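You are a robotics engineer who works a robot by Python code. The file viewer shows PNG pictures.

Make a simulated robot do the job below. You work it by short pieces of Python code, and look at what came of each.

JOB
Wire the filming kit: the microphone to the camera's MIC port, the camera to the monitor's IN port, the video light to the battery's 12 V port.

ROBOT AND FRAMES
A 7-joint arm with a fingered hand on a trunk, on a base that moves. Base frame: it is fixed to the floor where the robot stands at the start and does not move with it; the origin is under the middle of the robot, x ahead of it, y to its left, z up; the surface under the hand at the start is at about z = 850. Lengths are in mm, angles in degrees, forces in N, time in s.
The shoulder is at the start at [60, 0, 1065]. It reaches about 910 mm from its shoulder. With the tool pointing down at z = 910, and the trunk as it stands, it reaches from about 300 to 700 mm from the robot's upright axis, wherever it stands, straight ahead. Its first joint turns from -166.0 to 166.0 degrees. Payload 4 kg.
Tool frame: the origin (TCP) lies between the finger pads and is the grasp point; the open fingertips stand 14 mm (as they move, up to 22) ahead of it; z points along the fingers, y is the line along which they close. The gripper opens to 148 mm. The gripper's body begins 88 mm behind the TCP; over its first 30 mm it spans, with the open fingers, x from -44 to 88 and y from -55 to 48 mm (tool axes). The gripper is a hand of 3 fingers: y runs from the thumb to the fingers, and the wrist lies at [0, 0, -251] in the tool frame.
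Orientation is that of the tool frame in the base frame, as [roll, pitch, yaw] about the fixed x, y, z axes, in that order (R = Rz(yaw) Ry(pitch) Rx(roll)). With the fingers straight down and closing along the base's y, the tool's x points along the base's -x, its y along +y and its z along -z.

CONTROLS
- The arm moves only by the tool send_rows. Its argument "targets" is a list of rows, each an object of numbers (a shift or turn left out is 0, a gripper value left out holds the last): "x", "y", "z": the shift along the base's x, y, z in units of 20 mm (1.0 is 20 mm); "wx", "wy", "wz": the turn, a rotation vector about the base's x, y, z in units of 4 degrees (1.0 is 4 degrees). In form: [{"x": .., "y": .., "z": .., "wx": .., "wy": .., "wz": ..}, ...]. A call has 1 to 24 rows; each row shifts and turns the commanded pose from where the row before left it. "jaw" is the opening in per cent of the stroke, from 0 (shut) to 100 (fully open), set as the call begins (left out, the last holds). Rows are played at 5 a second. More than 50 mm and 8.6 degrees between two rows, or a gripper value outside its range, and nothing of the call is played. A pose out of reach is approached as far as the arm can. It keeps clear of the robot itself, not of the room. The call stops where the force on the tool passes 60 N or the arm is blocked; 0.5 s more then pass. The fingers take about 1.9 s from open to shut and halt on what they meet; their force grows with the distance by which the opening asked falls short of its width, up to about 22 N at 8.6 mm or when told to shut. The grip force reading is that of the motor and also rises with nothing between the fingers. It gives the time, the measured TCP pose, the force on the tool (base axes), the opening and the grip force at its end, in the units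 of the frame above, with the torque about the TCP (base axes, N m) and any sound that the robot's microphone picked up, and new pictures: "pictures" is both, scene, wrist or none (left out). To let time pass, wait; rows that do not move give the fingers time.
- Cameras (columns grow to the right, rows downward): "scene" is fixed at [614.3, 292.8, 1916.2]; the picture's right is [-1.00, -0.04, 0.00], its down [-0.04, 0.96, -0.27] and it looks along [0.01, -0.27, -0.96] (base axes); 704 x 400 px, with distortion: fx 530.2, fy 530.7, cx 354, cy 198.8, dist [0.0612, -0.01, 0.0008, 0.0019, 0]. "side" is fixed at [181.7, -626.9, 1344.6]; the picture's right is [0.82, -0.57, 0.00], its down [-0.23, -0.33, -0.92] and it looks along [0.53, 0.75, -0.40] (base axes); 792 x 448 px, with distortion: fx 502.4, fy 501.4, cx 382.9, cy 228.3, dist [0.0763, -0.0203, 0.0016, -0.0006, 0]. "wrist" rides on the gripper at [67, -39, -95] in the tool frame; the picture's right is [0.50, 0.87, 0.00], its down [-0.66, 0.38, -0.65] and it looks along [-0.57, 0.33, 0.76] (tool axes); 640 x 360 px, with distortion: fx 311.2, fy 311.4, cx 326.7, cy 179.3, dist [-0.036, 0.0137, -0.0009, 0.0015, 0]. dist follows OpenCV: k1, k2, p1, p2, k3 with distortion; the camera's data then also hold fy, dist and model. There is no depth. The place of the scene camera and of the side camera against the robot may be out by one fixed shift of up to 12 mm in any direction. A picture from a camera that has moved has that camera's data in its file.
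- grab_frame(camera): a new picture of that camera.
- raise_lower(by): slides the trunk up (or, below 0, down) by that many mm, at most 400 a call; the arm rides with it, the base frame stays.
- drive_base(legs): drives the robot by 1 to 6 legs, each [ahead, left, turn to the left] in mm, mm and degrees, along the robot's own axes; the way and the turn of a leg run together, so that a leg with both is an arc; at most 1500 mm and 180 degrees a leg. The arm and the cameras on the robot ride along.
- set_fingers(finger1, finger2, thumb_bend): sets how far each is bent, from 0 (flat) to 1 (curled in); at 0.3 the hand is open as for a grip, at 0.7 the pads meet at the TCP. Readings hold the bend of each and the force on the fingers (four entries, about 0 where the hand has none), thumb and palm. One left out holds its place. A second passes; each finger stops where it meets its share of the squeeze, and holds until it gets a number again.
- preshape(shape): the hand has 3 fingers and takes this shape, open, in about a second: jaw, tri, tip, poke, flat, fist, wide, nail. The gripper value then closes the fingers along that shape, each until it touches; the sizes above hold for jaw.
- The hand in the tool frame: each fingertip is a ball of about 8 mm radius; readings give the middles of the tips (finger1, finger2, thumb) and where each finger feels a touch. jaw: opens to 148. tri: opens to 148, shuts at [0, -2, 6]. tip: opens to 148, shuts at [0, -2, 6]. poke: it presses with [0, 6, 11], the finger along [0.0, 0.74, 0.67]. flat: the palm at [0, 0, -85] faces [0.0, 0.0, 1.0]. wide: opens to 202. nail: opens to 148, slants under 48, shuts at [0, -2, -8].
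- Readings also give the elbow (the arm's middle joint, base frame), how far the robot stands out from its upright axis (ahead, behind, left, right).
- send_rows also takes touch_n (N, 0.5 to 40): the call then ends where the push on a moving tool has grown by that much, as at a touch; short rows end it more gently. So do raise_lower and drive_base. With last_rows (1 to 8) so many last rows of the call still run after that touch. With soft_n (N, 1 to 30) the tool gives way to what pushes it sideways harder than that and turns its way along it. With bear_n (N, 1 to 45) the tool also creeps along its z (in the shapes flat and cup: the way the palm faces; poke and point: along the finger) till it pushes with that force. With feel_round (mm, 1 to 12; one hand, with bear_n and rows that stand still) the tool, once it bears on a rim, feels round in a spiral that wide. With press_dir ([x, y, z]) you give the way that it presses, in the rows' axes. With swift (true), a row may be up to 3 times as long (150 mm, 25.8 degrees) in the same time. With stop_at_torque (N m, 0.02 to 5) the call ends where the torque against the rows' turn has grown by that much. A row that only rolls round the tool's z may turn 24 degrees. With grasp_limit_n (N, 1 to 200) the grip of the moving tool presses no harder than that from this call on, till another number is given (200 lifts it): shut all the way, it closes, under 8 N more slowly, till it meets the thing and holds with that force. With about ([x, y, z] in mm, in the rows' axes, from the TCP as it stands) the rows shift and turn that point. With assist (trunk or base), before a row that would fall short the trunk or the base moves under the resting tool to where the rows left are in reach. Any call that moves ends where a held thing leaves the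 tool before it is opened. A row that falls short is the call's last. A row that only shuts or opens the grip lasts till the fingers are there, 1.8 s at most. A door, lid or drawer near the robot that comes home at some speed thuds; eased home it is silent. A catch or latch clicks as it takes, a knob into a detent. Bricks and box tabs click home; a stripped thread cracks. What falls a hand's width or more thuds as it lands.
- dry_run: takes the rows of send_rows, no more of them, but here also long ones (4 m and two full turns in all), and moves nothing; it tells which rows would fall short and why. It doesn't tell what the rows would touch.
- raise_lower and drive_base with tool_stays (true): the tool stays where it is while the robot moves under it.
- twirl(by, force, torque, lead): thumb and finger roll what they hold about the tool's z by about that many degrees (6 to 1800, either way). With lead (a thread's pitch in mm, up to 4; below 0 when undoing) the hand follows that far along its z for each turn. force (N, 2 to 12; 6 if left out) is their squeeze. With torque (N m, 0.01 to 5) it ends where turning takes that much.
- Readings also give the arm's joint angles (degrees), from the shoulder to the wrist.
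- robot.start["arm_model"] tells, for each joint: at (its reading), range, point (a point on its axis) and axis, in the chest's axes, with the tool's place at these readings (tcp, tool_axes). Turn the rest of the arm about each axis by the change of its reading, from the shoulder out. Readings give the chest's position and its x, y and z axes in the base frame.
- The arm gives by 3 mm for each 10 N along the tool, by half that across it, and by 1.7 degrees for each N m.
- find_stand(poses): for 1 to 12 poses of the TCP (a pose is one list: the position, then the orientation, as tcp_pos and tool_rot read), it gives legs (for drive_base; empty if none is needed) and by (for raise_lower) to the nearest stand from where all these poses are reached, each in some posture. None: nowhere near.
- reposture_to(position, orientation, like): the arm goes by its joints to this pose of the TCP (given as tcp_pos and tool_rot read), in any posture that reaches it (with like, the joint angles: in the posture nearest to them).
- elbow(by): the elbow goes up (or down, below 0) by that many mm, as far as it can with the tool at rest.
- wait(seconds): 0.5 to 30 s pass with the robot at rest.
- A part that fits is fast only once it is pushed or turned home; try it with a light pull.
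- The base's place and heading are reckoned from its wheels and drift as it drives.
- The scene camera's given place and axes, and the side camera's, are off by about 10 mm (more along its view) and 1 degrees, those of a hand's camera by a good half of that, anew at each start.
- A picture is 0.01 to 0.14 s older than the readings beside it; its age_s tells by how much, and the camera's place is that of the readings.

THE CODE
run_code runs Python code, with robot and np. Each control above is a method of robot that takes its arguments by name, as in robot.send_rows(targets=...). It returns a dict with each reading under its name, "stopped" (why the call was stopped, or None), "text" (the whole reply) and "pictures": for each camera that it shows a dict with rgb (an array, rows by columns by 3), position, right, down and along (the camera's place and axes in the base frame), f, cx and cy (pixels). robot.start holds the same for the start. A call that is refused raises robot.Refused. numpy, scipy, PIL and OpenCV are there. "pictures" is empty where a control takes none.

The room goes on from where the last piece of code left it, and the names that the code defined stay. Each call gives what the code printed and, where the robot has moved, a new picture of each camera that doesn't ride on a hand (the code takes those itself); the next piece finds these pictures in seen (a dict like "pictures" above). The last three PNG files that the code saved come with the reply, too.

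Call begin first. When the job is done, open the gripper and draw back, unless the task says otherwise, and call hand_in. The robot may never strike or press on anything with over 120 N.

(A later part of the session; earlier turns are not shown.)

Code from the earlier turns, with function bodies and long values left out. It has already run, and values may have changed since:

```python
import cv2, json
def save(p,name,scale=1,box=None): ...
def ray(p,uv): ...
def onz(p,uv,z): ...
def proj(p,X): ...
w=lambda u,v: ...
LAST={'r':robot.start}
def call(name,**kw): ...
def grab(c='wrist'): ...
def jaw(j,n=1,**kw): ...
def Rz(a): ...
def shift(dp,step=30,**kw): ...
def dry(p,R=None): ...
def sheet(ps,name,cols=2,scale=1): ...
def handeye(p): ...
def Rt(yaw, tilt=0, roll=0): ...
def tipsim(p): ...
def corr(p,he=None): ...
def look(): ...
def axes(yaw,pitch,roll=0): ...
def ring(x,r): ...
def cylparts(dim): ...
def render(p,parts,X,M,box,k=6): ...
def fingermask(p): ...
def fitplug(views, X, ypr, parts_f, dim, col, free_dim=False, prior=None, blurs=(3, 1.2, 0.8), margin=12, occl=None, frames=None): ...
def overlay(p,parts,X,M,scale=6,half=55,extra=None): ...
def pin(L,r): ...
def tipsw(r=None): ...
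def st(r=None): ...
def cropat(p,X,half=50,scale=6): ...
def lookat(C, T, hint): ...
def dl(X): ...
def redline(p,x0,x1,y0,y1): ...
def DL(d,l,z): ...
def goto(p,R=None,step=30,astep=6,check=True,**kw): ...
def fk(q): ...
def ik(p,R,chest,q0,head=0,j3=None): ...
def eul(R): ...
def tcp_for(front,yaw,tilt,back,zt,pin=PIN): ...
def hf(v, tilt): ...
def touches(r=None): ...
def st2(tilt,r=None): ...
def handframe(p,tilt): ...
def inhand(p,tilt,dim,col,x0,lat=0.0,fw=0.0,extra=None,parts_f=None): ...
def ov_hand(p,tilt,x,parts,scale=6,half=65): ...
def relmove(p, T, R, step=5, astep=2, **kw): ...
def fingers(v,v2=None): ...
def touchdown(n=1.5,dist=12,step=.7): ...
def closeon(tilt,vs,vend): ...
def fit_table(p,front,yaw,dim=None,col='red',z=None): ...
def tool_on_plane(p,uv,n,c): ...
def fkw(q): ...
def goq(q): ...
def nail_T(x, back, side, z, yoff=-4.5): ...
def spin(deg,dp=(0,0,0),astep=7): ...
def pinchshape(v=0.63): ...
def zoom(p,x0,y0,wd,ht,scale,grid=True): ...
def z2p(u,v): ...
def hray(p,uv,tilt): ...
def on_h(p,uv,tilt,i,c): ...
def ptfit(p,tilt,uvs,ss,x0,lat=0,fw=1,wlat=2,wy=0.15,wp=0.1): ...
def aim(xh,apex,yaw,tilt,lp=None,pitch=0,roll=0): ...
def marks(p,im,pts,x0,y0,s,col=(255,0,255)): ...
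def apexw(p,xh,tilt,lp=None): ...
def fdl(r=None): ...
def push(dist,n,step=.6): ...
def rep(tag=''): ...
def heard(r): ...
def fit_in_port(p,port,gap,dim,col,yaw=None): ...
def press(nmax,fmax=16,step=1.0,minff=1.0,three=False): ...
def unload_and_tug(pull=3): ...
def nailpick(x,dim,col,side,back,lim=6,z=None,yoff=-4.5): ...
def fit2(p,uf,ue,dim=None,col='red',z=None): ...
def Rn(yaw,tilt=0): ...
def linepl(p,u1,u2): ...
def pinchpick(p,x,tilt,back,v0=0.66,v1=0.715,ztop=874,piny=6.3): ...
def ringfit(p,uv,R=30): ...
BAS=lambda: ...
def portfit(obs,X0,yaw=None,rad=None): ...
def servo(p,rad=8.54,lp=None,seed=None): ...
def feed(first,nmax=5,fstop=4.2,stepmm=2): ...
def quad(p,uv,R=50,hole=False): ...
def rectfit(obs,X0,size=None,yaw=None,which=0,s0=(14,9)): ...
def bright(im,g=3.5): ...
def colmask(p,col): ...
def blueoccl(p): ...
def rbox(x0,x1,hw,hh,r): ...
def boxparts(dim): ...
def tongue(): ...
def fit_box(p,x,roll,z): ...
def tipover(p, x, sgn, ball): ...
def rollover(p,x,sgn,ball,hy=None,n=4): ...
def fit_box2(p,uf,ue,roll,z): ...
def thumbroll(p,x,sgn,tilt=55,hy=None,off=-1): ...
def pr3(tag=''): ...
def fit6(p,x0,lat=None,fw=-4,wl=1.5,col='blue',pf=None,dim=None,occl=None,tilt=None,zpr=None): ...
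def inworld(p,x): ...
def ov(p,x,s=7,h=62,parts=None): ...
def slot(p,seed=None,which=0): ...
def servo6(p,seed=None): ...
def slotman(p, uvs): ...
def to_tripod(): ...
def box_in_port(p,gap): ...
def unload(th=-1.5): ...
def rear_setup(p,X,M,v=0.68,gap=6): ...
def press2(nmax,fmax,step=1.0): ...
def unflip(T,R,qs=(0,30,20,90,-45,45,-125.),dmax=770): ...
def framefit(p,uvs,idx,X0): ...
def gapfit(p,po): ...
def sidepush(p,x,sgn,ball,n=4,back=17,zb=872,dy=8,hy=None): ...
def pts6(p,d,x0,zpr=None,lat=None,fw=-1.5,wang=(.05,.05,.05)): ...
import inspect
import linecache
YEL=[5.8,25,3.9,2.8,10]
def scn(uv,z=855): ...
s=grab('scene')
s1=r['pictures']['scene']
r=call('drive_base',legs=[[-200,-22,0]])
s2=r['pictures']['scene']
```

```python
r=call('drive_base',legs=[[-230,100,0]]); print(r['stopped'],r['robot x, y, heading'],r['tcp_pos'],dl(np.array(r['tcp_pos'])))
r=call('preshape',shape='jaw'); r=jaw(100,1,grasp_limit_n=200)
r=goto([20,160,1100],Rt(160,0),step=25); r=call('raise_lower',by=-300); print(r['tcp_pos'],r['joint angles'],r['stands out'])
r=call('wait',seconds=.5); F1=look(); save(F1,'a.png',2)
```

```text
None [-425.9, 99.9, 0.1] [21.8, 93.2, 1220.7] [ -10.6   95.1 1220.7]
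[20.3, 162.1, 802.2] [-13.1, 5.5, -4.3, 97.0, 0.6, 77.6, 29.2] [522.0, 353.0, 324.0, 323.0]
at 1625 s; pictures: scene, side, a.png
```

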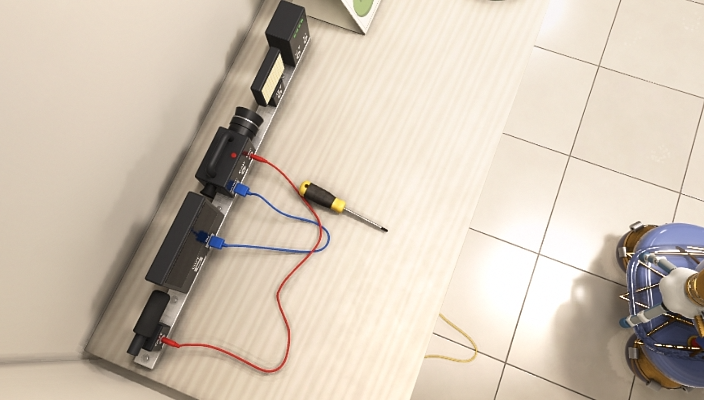

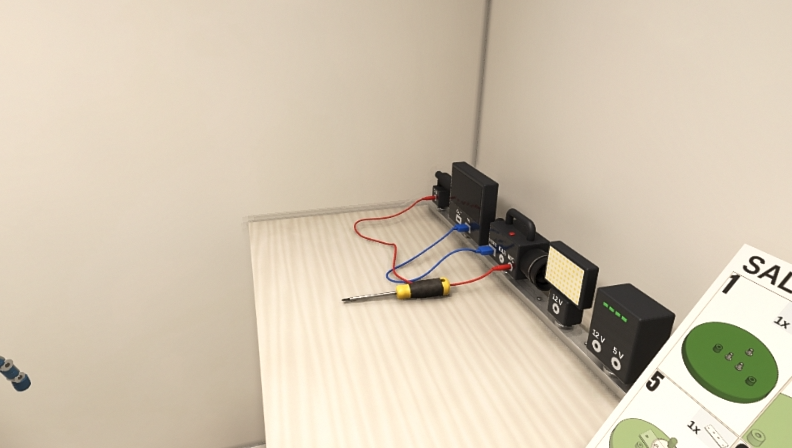

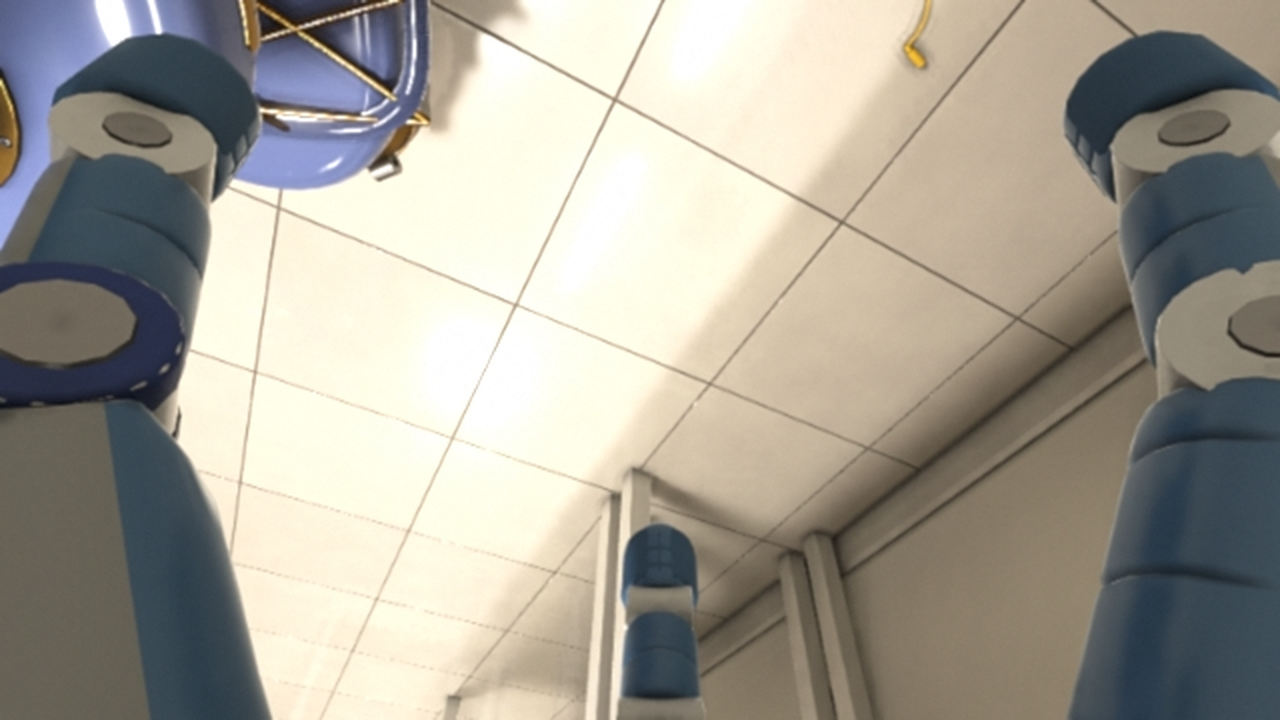

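```python
r=goto([60,200,700],Rt(255,0),step=25); r=call('raise_lower',by=-180); print(r['tcp_pos'],r['joint angles'],r['elbow'],r['chest position'])
r=call('wait',seconds=.5); F2=look(); save(F2,'a.png',2)
```

```text
[58.4, 198.4, 518.3] [-7.4, 16.9, 7.0, 100.6, -2.1, 62.2, -59.5] [-237.7, 119.7, 886.6] [-426.2, 95.8, 574.6]
at 1632 s; pictures: scene, side, a.png
```

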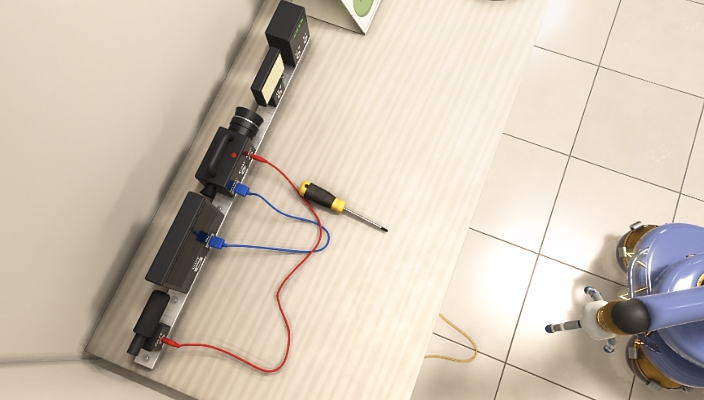

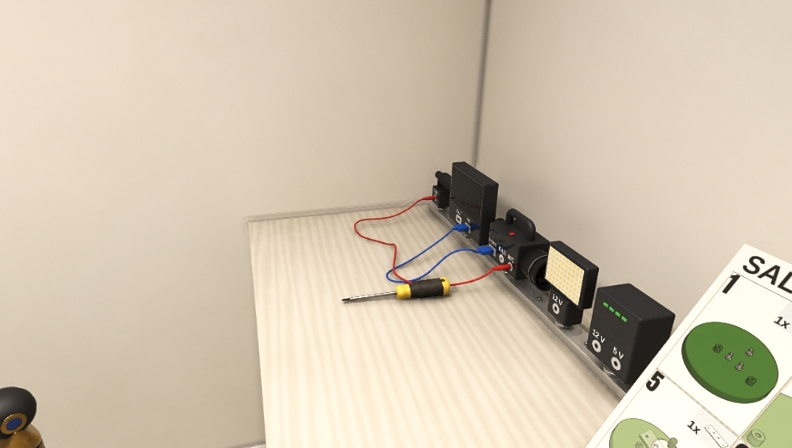

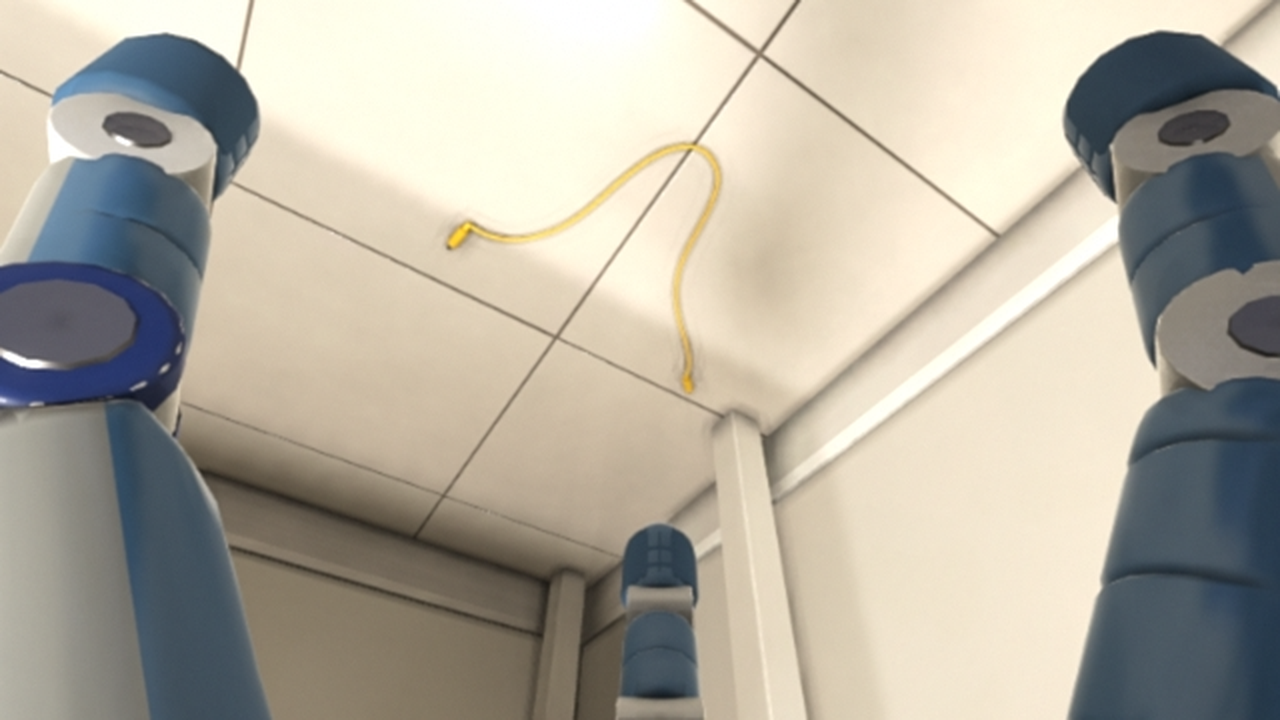

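```python
uvs=[(450,247),(470,227),(510,239),(550,232),(590,205),(630,172),(665,151),(692,147),(712,160),(718,183),(708,213),(690,246),(678,290),(683,330),(689,372),(688,391)]
CP=np.array([onz(F2,w(*u),2.5) for u in uvs]); s_=np.r_[0,np.cumsum(np.linalg.norm(np.diff(CP,axis=0),axis=1))]
for P,s in zip(CP,s_): print(P,dl(P)[:2],round(s))
print('leg',dl(onz(F2,w(735,412),0)),'wall',dl(onz(F2,w(1000,237),0)))
```

```text
[406.6  47.2   2.5] [367.5 180.2] 0
[374.8  67.7   2.5] [330.7 188.9] 38
[378.8 112.3   2.5] [319.6 232.3] 83
[358.5 154.4   2.5] [286.4 265.2] 129
[314.8 191.1   2.5] [232.9 285.3] 186
[267.3 224.    2.5] [177.2 300.4] 244
[236.4 252.9   2.5] [138.4 317.3] 286
[225.5 277.9   2.5] [119.8 337.2] 314
[233.3 301.5   2.5] [119.3 362.1] 339
[255.6 315.5   2.5] [135.6 382.7] 365
[291.4 316.2   2.5] [169.2 395.3] 401
[335.8 309.4   2.5] [213.3 403.7] 446
[397.3 313.2   2.5] [269.9 427.9] 507
[454.4 336.3   2.5] [316.1 468.7] 569
[521.3 364.4   2.5] [369.7 517.5] 641
[555.6 373.4   2.5] [399.1 537.5] 677
leg [397.  618.6   0. ] wall [  8.3 683.    0. ]
at 1632 s; pictures: none, as the robot has not moved
```

```python
r=call('preshape',shape='nail'); r=jaw(22,3)
r=call('drive_base',legs=[[130,50,0]]); print(r['stopped'],r['robot x, y, heading'],r['tcp_pos'])
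AP_=np.array([230,295,2.3]); tang=CP[8]-CP[7]; ty=np.degrees(np.arctan2(tang[1],tang[0])); print(ty)
# thumb inside the loop
hyw=ty-90+360; print(hyw)
R=Rt(hyw-180,0)
print(dry([225,295,60],R))
print(dry([225,295,60],Rt(hyw-90,0)))
```

```text
None [-297.2, 148.1, 0.2] [187.2, 251.5, 518.2]
71.64971753629919
341.6497175362992
every row is in reach
fingertips at the last pose, as now bent (base frame): [[244.0, 311.0, 69.0], [231.0, 271.0, 69.0], [202.0, 302.0, 69.0]]
every row is in reach
fingertips at the last pose, as now bent (base frame): [[210.0, 313.0, 69.0], [250.0, 299.0, 69.0], [218.0, 271.0, 69.0]]
at 1637 s; pictures: scene, side
```

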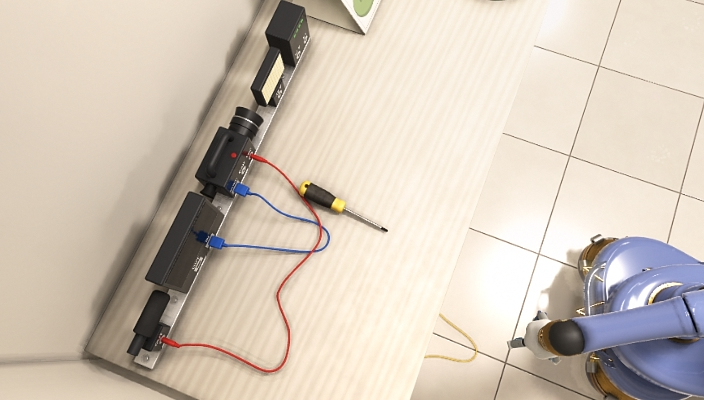

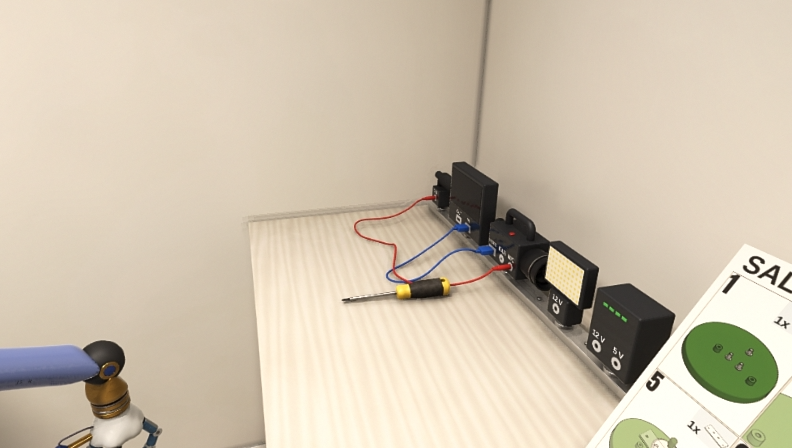

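```python
r=goto([222,292,200],Rt(170,0),step=25); r=goto([222,292,45],step=12); r=call('wait',seconds=.5); print(r['joint angles'],r['elbow']); st()
F3=look(); im=F3['rgb'].copy()
for X in CP:
    u=proj(F3,X)[0]
    if abs(u).max()<2000: cv2.circle(im,(int(u[0]),int(u[1])),2,(0,255,0),1)
save(im,'a.png',2)
```

```text
[-21.2, 81.7, -5.6, 78.9, 16.3, 20.2, 15.1] [79.8, 267.9, 584.7]
t 1644.2 tcp [220.9, 292.2, 44.9] F [0.46, 0.0, -0.06] T [-0.02, 0.0, 0.0] ff [0.1, 0.0, 0.0, 0.0, 0.0, 0.0] tips [[21.1, 11.7, -7.5], [-20.8, 12.8, -7.9]] bend [0.66, 0.66, 0.54]
at 1644 s; pictures: scene, side, a.png
```

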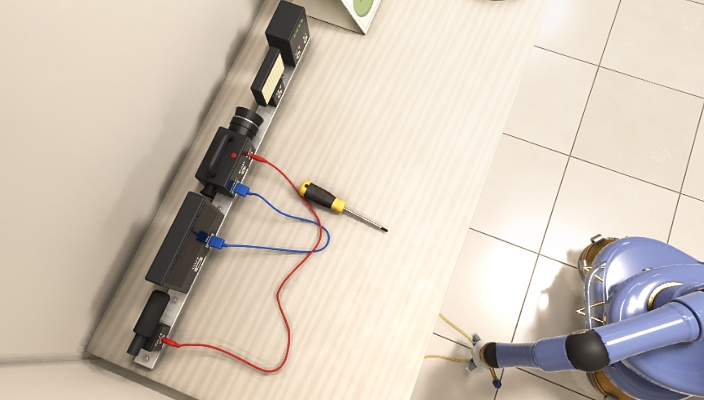

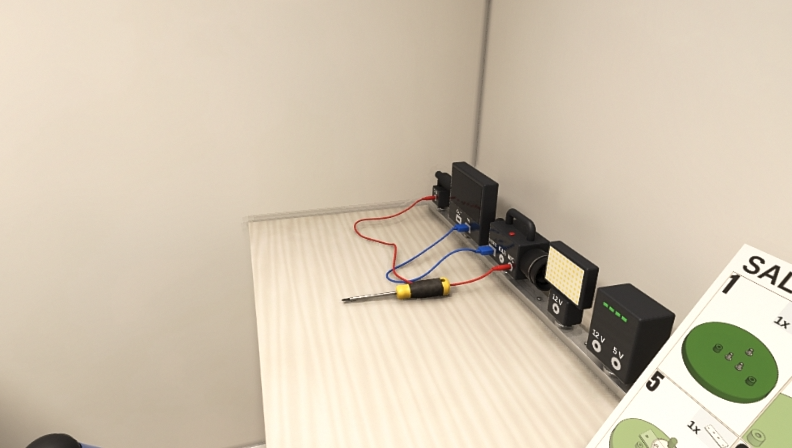

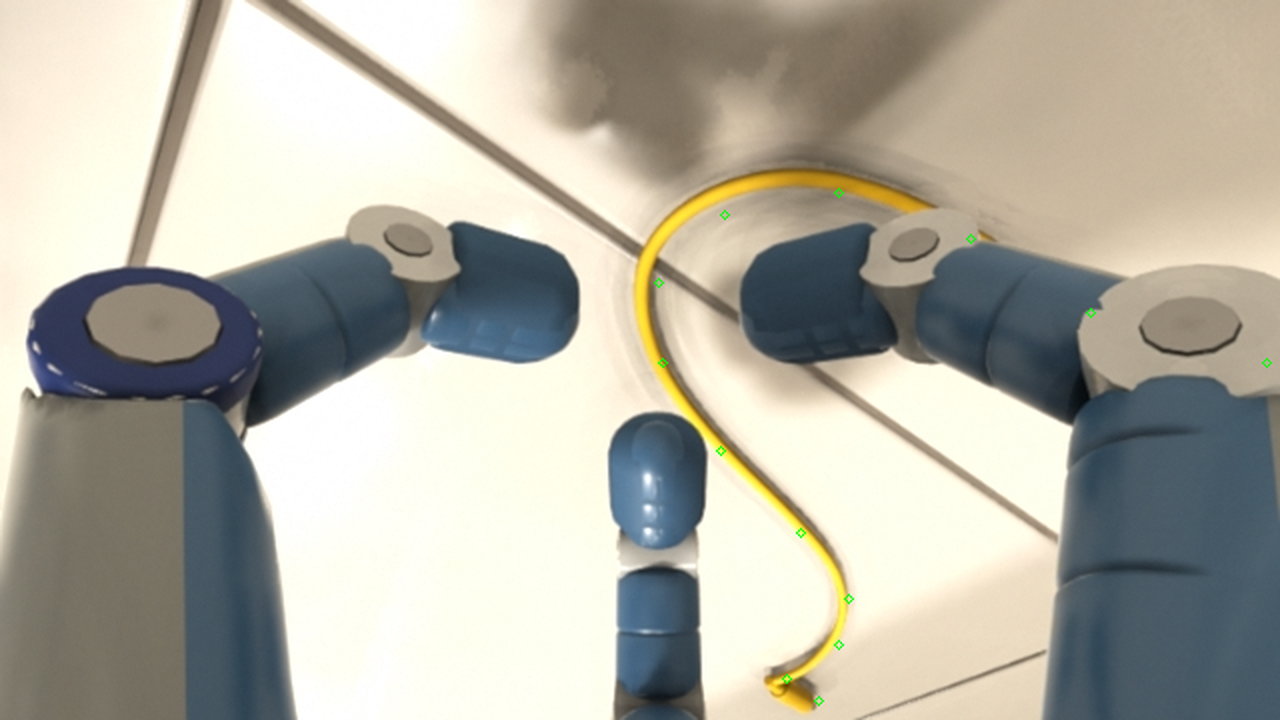

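```python
a_=onz(F3,w(650,250),2.3); b_=onz(F3,w(690,205),2.3); c_=onz(F3,w(668,223),2.3); ty=np.degrees(np.arctan2(*(b_-a_)[1::-1])); print(a_,b_,c_,ty)
R=Rt(ty+90,0); T=c_-R@[0,-2,0]; T[2]=12
r=relmove(F3,T,R); pa=look()
r=touchdown(3,14,.6); st()
r=call('send_rows',targets=[{}]*14,jaw=0,grasp_limit_n=7,bear_n=3); st(); print(r['fingertips'],r['width'])
pb=look()
r=shift([0,0,15],step=3); r=call('wait',seconds=.5); st(); pc=look()
sheet([cropat(q,q['tcpc'],100,2.6) for q in (pa,pb,pc)],'a.png',3)
```

```text
[220.  286.3   2.3] [224.6 300.8   2.3] [221.5 294.7   2.3] 72.50009648366472
t 1650.5 tcp [225.9, 295.4, 2.4] F [-0.5, -0.2, 2.0] T [0.01, -0.06, 0.01] ff [0.0, 0.0, 0.1, 0.1, 0.1, 0.0] tips [[21.1, 11.7, -7.5], [-20.8, 12.8, -7.9]] bend [0.66, 0.66, 0.54] stopped in row 21: the force on the tool changed by as much as was asked; the commanded pose now lies on the row's line, as far along as the tool got
t 1655.2 tcp [225.4, 295.7, 2.6] F [-0.94, -1.0, 2.8] T [0.02, -0.03, 0.0] ff [0.1, 0.1, 0.1, 0.0, 0.0, 0.0] tips [[10.7, 6.0, -11.1], [-3.4, 4.4, -8.7]] bend [0.73, 0.76, 0.82] 
[[10.7, 6.0, -11.1], [-3.4, 4.4, -8.7], [0.2, -4.7, -7.6]] 0.1
t 1657.1 tcp [224.2, 295.9, 17.3] F [0.7, 0.11, -0.05] T [-0.01, 0.01, 0.03] ff [0.0, 0.0, 0.0, 0.0, 0.1, 0.0] tips [[10.7, 6.0, -11.1], [-3.4, 4.4, -8.7]] bend [0.74, 0.76, 0.82] 
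crop origin 228 72 scale 2.6
crop origin 228 72 scale 2.6
crop origin 228 72 scale 2.6
at 1657 s; pictures: scene, side, a.png
```

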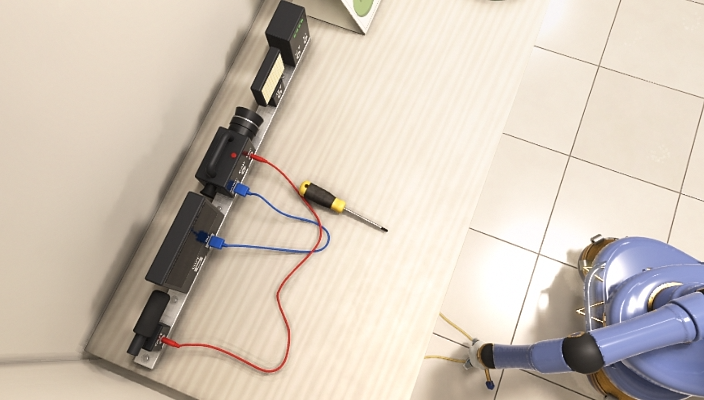

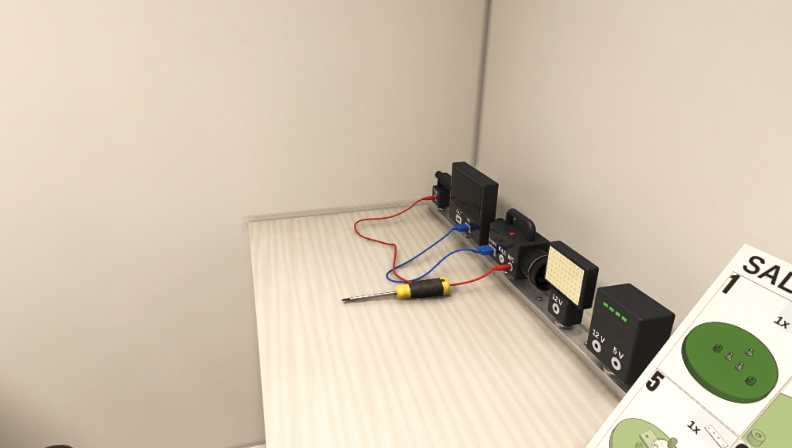

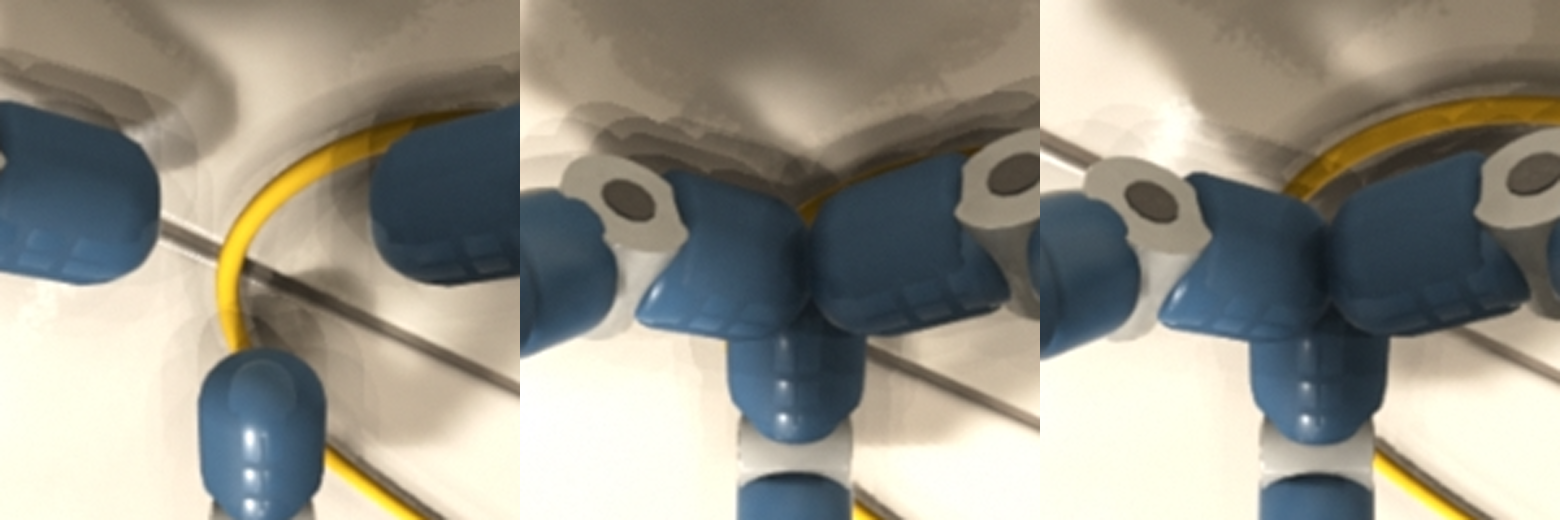

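```python
ZF=-1.5
def nailpick2(x,dim,col,side,back,zs,lim=7,yoff=-4.8,lift=16):
    T,R=nail_T(x,back,side,zs+26,yoff); r=goto(T,R,step=8,astep=3); r=call('wait',seconds=.5); p=look()
    x=fit_table(p,x,x[3],dim,col,zs+dim[0]); print('plug',x)
    ima=overlay(p,cylparts(dim),x[:3],axes(*x[3:5]),3,110)
    T,R=nail_T(x,back,side,zs+8,yoff); r=relmove(p,T,R)
    r=touchdown(3,14,.8); st()
    r=call('send_rows',targets=[{}]*10,jaw=0,grasp_limit_n=lim,bear_n=3); st()
    r=shift([0,0,lift],step=8); r=call('wait',seconds=1); st(); print(r['fingertips'],r['width'],r['grip_force'])
    q=look(); sheet([ima,cropat(q,q['tcpc'],110,3)],'a.png')
def drive_to(X,head=None):
    x,y,h=LAST['r']['robot x, y, heading']; v=Rz(h).T@np.array([X[0]-x,X[1]-y,0])
    r=call('drive_base',legs=[[float(v[0]),float(v[1]),0]]); print('base',r['stopped'],r['robot x, y, heading'],dl(np.r_[r['robot x, y, heading'][:2],0])[:2],'tcp',dl(np.array(r['tcp_pos']))); return r
r=shift([0,0,90],step=15); r=jaw(22,3)
r=goto([235,130,110],Rt(200,0),step=25)
r=drive_to(DL(-190,90,0))
r=goto([385,55,70],Rt(237,0),step=15); r=call('wait',seconds=.5); print(r['joint angles'],r['elbow'])
F4=look(); save(F4,'a.png',2)
```

```text
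base None [-147.7, 146.6, 0.3] [-188.2   88.9] tcp [320.3 248.4 110.8]
[17.1, 77.9, 7.9, 82.5, -21.3, 21.1, -52.0] [238.6, 56.8, 609.6]
at 1666 s; pictures: scene, side, a.png
```

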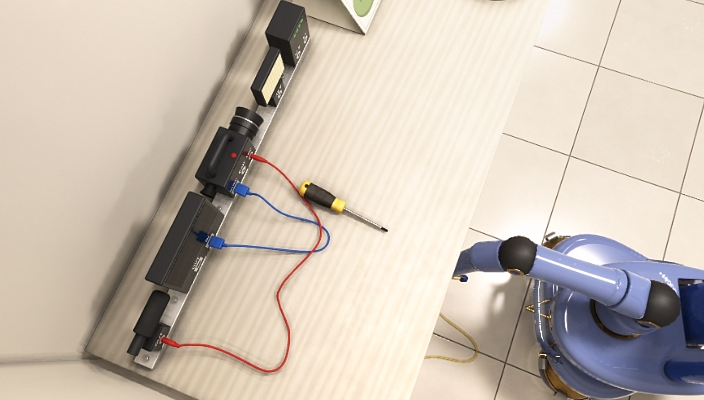

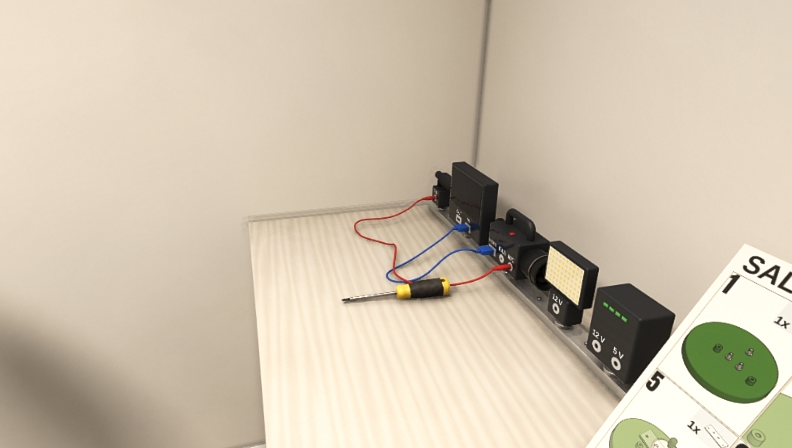

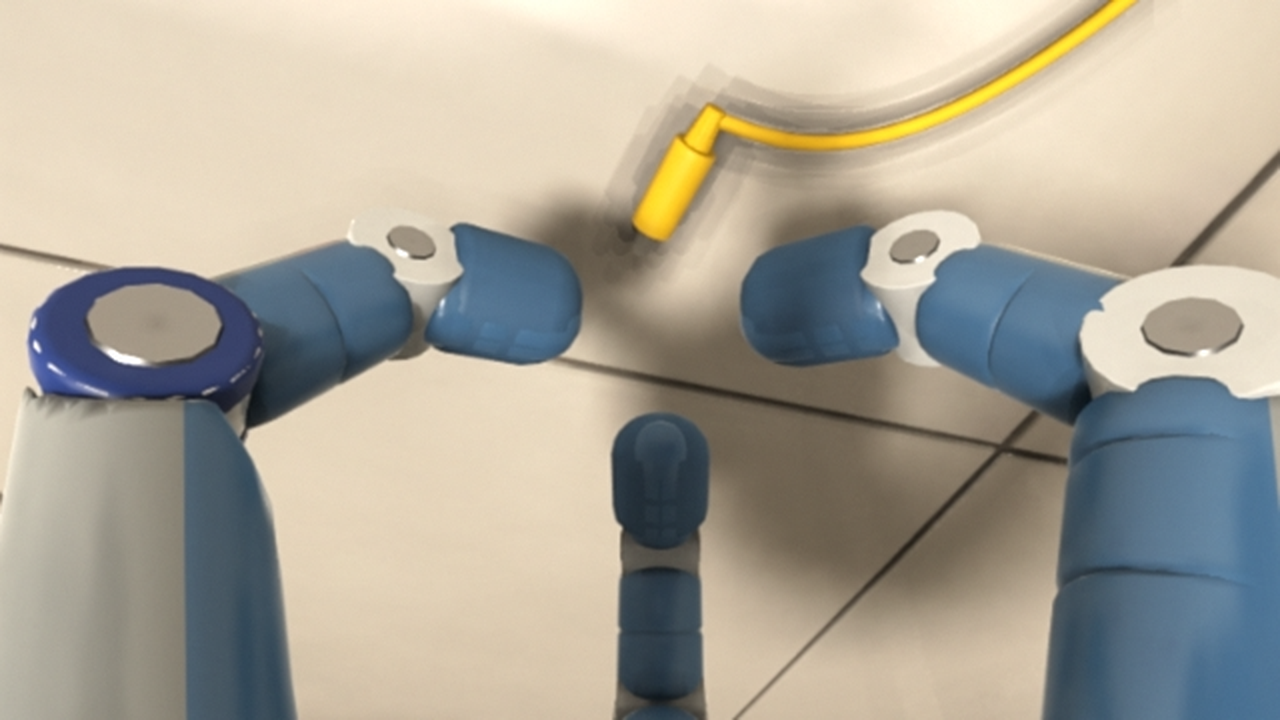

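```python
f=onz(F4,w(650,230),ZF+5.8); e=onz(F4,w(713,112),ZF+5.8); yy=np.degrees(np.arctan2(*(f-e)[1::-1])); print(f,e,yy,np.linalg.norm(f-e))
xa=fit_table(F4,f,yy,YEL,'yellow',ZF+5.8); print(xa)
nailpick2(xa,YEL,'yellow',-1,13,ZF); print(LAST['r']['joint angles'])
```

```text
[394.5  52.2   4.3] [362.7  69.6   4.3] -28.754132365104354 36.1791628305046
[392.9  52.6   4.4 -30.5   0.2]
plug [393.1  53.6   4.5 -30.3   0.7]
t 1671.6 tcp [387.0, 66.1, 2.9] F [-1.5, 1.1, 2.8] T [0.06, 0.05, 0.01] ff [0.1, 0.0, 0.0, 0.0, 0.1, 0.1] tips [[22.0, 12.2, -8.3], [-21.3, 11.9, -8.3]] bend [0.66, 0.66, 0.55] stopped in row 9: the force on the tool changed by as much as was asked; the commanded pose now lies on the row's line, as far along as the tool got
t 1676.0 tcp [386.2, 65.7, -0.0] F [0.01, -0.24, 2.79] T [0.04, 0.01, 0.0] ff [4.3, 4.2, 0.0, 0.0, 7.0, 0.0] tips [[14.1, 9.3, -10.1], [-9.7, 6.7, -9.3]] bend [0.71, 0.73, 0.59] 
   > touch: [[13.2, 3.1, -5.6], [-8.3, 0.7, -10.4], [0.5, -9.9, -9.4]]
t 1677.8 tcp [385.8, 63.9, 14.4] F [-0.08, 0.19, -0.09] T [0.0, -0.03, -0.04] ff [1.8, 3.8, 0.0, 0.0, 5.6, 0.0] tips [[13.4, 9.3, -9.3], [-7.8, 6.3, -8.3]] bend [0.72, 0.74, 0.59] 
   > touch: [[11.0, 1.7, -5.1], [-7.1, 1.8, -11.5], [0.1, -11.0, -9.2]]
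[[13.4, 9.3, -9.3], [-7.8, 6.3, -8.3], [-0.2, -16.0, -8.2]] 14.2 5.0
crop origin 218 62 scale 3
[15.7, 87.0, 7.8, 73.5, -22.6, 20.9, -53.3]
at 1678 s; pictures: scene, side, a.png
```

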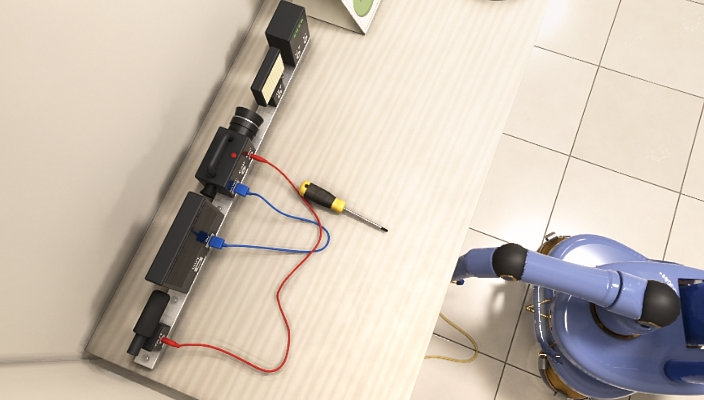

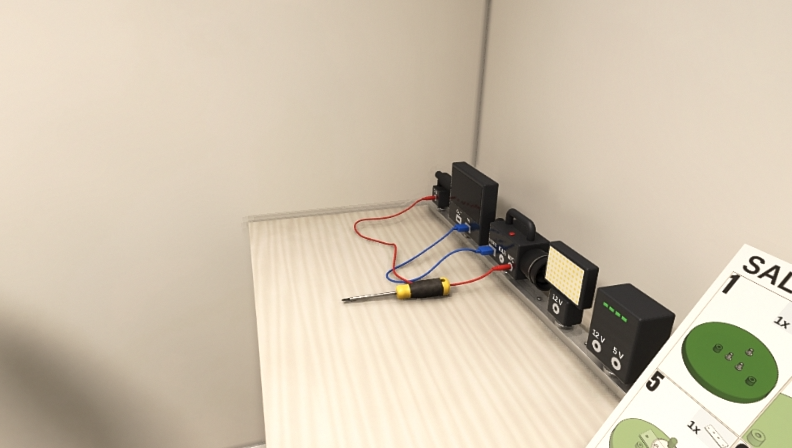

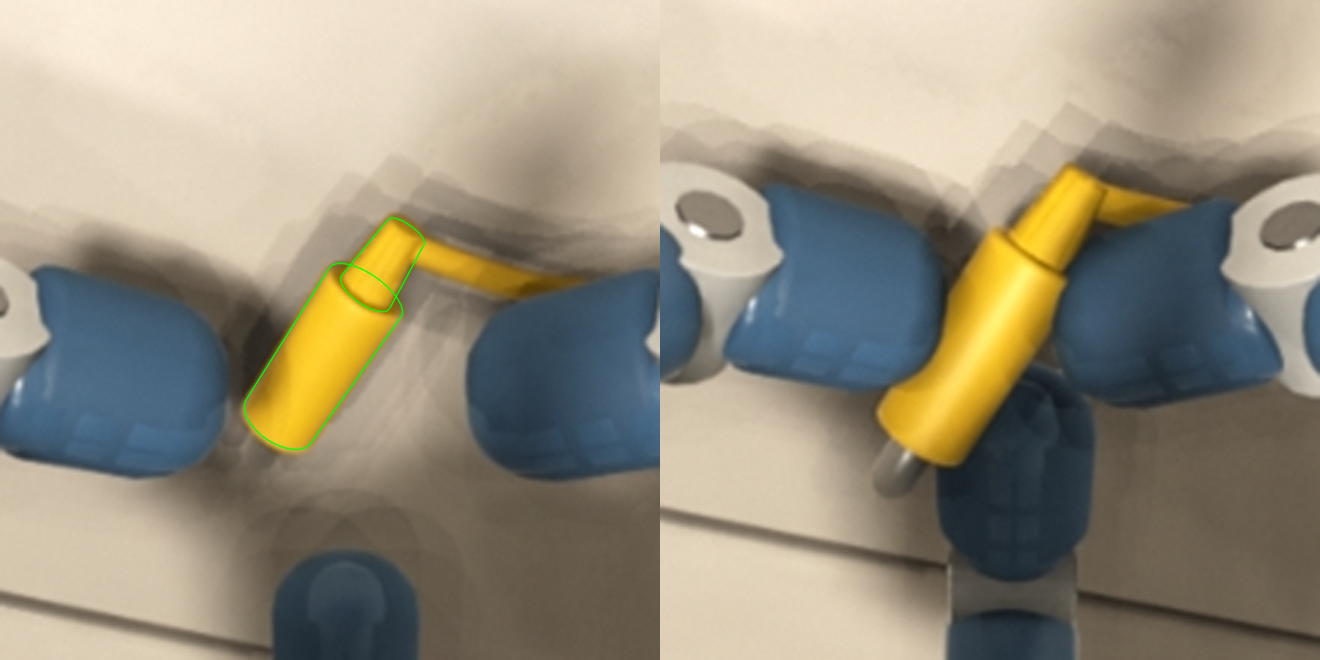

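```python
print('leg',dl(onz(F1,w(636,470),0)))
r=goto(DL(335,60,25),Rt(200,0),step=12,astep=4); st()
r=goto(DL(310,-60,25),Rt(165,0),step=12,astep=4); st()
r=drive_to(DL(-270,-200,0)); r=call('wait',seconds=.5); st()
F5=look(); save(F5,'a.png',2)
```

```text
leg [ 423.3 -777.7    0. ]
t 1680.3 tcp [337.5, -54.6, 26.3] F [1.2, -0.6, -0.5] T [-0.03, 0.0, -0.01] ff [2.3, 4.2, 0.1, 0.0, 6.5, 0.0] tips [[13.0, 7.5, -9.7], [-7.8, 6.3, -8.3]] bend [0.72, 0.74, 0.59] 
   > touch: [[12.0, 1.3, -5.1], [-7.7, 1.8, -10.2], [-0.1, -10.0, -7.5]]
t 1682.9 tcp [271.4, -159.1, 24.7] F [0.0, -0.6, 0.2] T [0.02, -0.01, 0.01] ff [2.1, 4.5, 0.0, 0.1, 6.4, 0.1] tips [[13.0, 7.5, -9.7], [-7.8, 6.3, -8.3]] bend [0.72, 0.74, 0.59] 
   > touch: [[12.3, 1.8, -6.6], [-6.8, 0.7, -10.7], [-0.5, -10.1, -8.6]]
base None [-321.8, -97.2, 0.3] [-270.9 -199. ] tcp [ 230.5 -347.5   24.4]
t 1685.8 tcp [101.4, -404.3, 24.5] F [0.2, -0.08, -0.02] T [-0.01, -0.02, 0.01] ff [2.3, 4.5, 0.0, 0.1, 6.5, 0.0] tips [[13.0, 7.5, -9.7], [-7.8, 6.3, -8.3]] bend [0.72, 0.74, 0.59] 
   > touch: [[12.4, 2.3, -5.1], [-7.4, 0.8, -10.5], [-0.3, -10.5, -9.0]]
at 1686 s; pictures: scene, side, a.png
```

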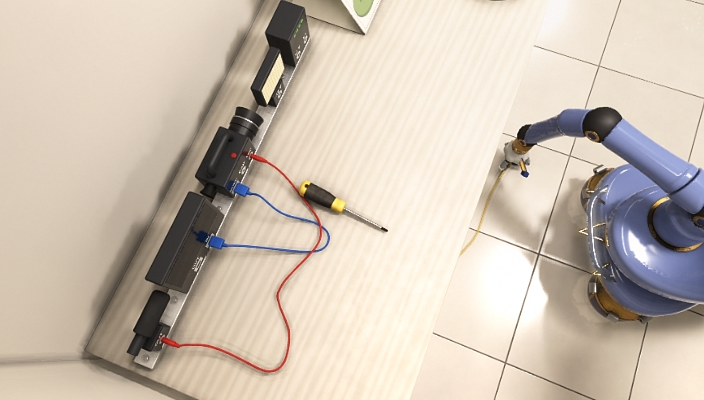

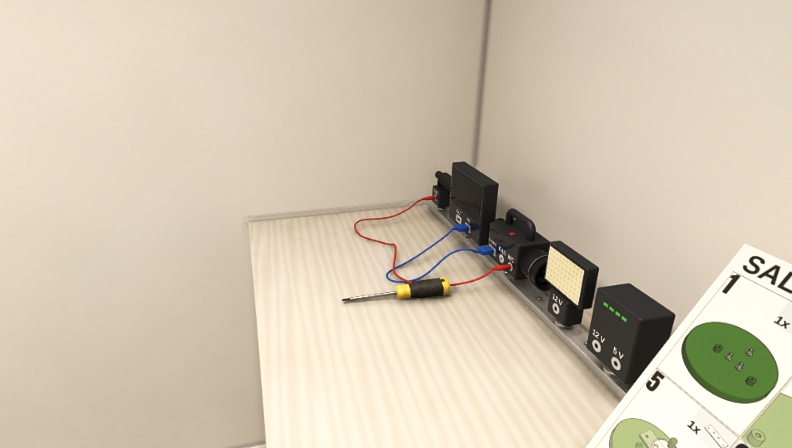

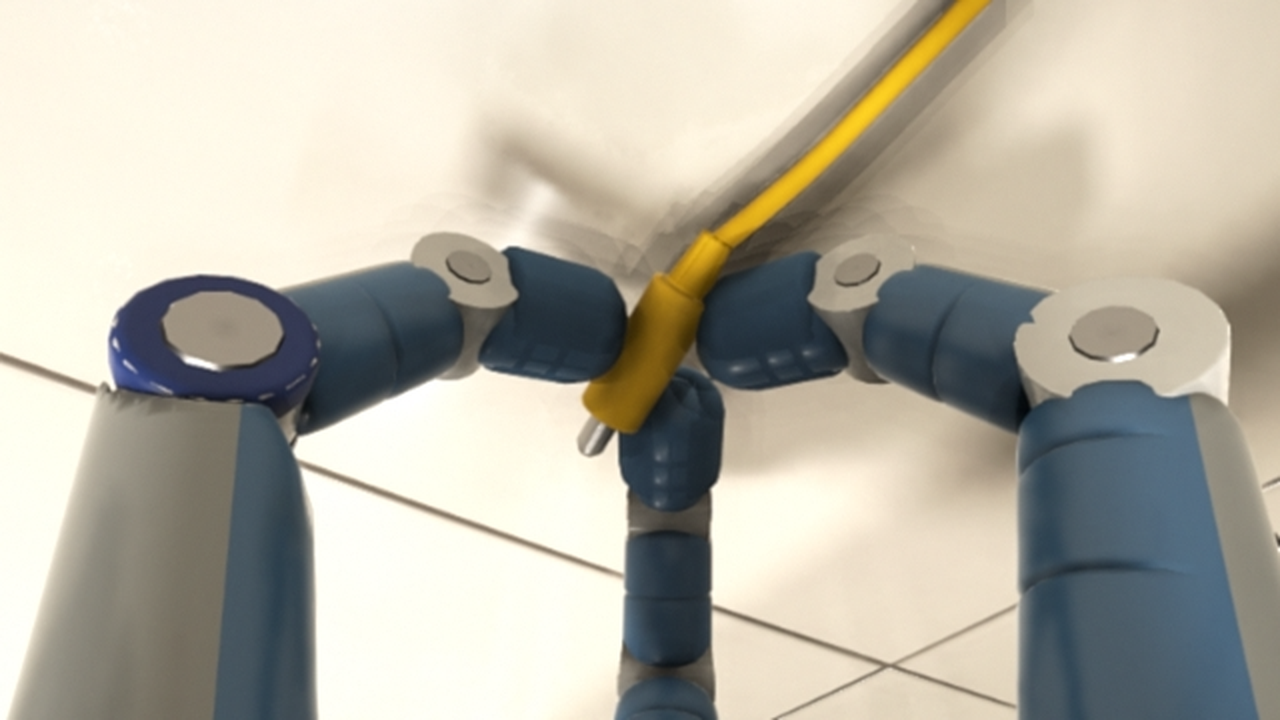

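```python
def inh():
    r=LAST['r']; print('ff',np.array(r['finger forces'])[[0,1,4]],'touch',r.get('touch'),'w',r['width'],'tcp',dl(np.array(r['tcp_pos'])))
r=drive_to(DL(-370,-290,0)); inh()
r=goto(DL(120,-400,90),Rt(190,0),step=8,astep=3); inh()
r=goto(DL(120,-300,150),Rt(250,0),step=8,astep=3); inh(); print(r['joint angles'])
r=drive_to(DL(-370,-90,0)); r=call('wait',seconds=.5); inh()
F6=look(); save(F6,'a.png',2)
```

```text
base None [-444.7, -153.2, 0.5] [-368.1 -292.9] tcp [ 131.  -439.1   24.5]
ff [2.1 4.4 6.5] touch [[12.2, 1.8, -5.9], [-6.9, 0.8, -10.6], [0.1, -10.3, -8.0]] w 13.8 tcp [ 131.  -439.1   24.5]
ff [1.6 4.5 6.4] touch [[13.6, 1.8, -6.0], [-7.2, 0.6, -10.7], [0.7, -10.1, -7.8]] w 13.6 tcp [ 120.9 -401.1   89.9]
ff [2. 4. 6.] touch [[12.2, 1.7, -5.1], [-7.1, 1.4, -9.8], [0.3, -9.7, -7.5]] w 13.4 tcp [ 120.3 -298.6  152.7]
[32.2, 61.8, 10.3, 103.7, -32.3, 17.1, -65.5]
base None [-378.4, 34.8, 0.5] [-368.3  -93.5] tcp [117.3 -97.3 151. ]
ff [1.9 3.9 5.9] touch [[11.4, 2.5, -5.9], [-7.2, 1.3, -9.7], [-0.7, -10.3, -8.2]] w 13.4 tcp [117.3 -97.5 151. ]
at 1696 s; pictures: scene, side, a.png
```

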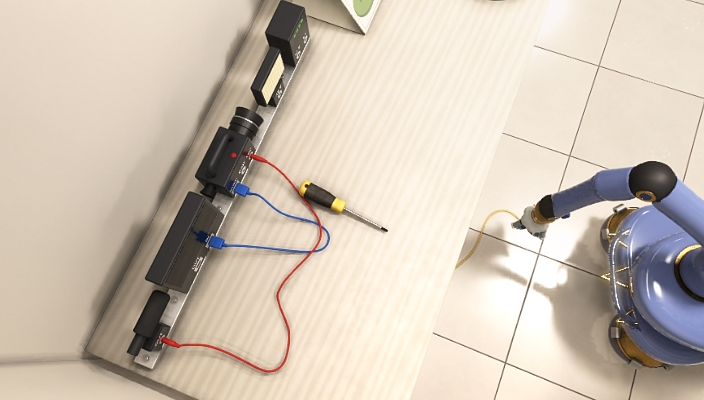

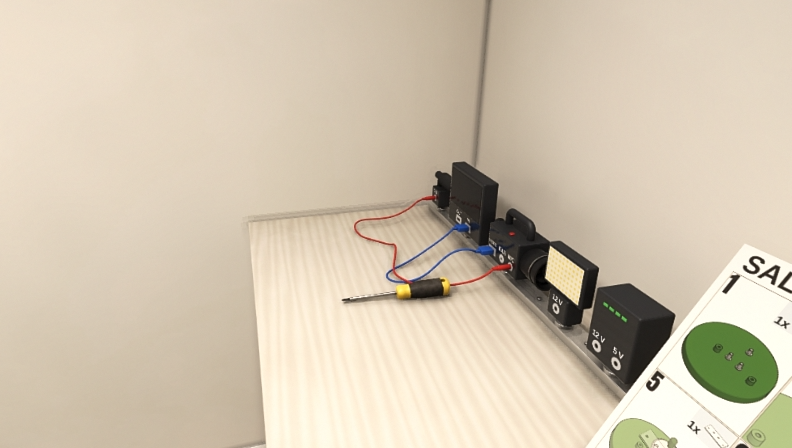

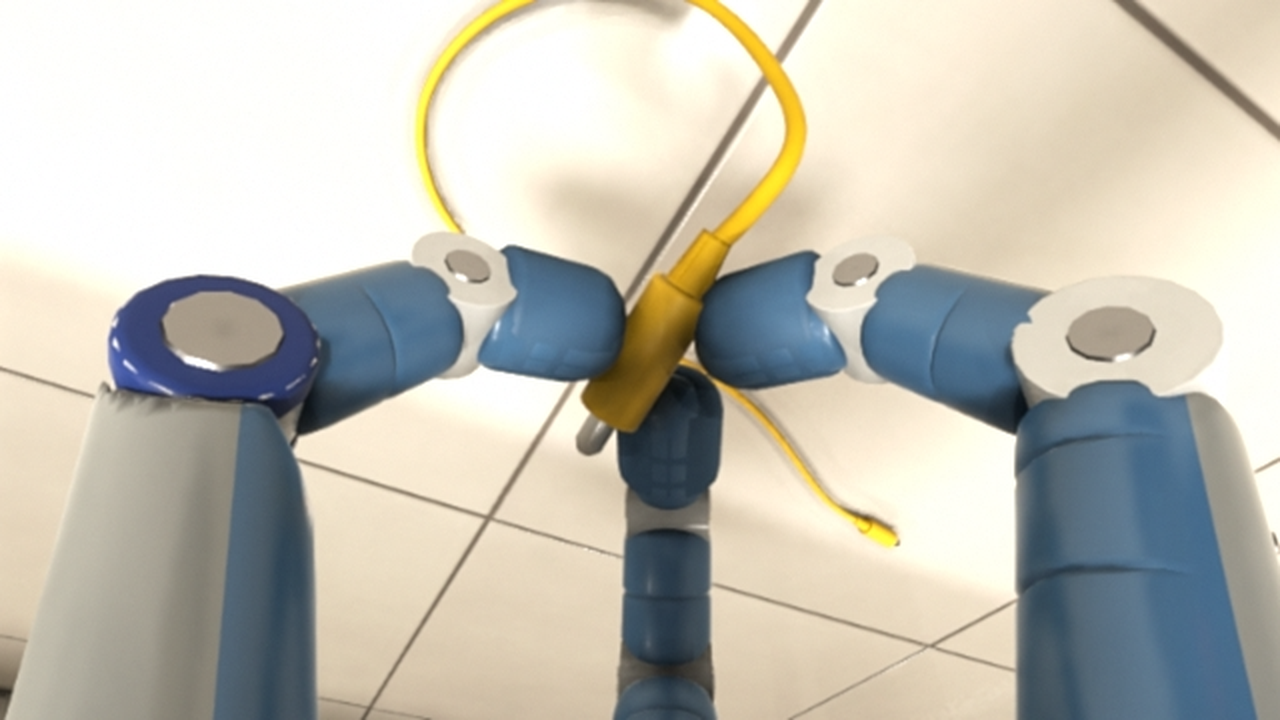

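```python
for uv in [(892,540),(855,519),(820,493),(780,440),(740,396),(700,368),(455,228),(422,150),(435,80),(500,12)]: print(uv,dl(onz(F6,w(*uv),ZF+3))[:2])
```

```text
(892, 540) [300.  189.5]
(855, 519) [293.6 150.4]
(820, 493) [283.1 112. ]
(780, 440) [255.3  59.4]
(740, 396) [237.4  19.1]
(700, 368) [231.  -10.4]
(455, 228) [ 215.1 -146.2]
(422, 150) [ 187.6 -168.7]
(435, 80) [ 158.7 -172.1]
(500, 12) [ 125.3 -159. ]
at 1696 s; pictures: none, as the robot has not moved
```

```python
r=goto(DL(125,-95,100),Rt(245,0),step=8,astep=3)
r=drive_to(DL(-300,60,0)); inh()
r=goto(DL(215,95,55),Rt(235,0),step=8,astep=3); r=call('wait',seconds=.5); inh(); print(r['joint angles'])
F7=look(); save(F7,'a.png',2)
```

```text
base None [-262.3, 157.5, 0.2] [-299.8   60.9] tcp [193.9  59.2 100.3]
ff [1.4 4.5 5.9] touch [[12.9, 2.6, -4.8], [-7.1, 1.1, -9.7], [1.1, -10.1, -9.0]] w 13.5 tcp [193.9  59.2 100.3]
ff [1.4 4.4 6. ] touch [[12.7, 1.5, -5.5], [-6.5, 0.6, -10.4], [-0.7, -10.8, -8.3]] w 13.4 tcp [216.1  94.1  55.8]
[24.3, 78.7, 7.4, 85.8, -25.2, 17.1, -53.3]
at 1702 s; pictures: scene, side, a.png
```

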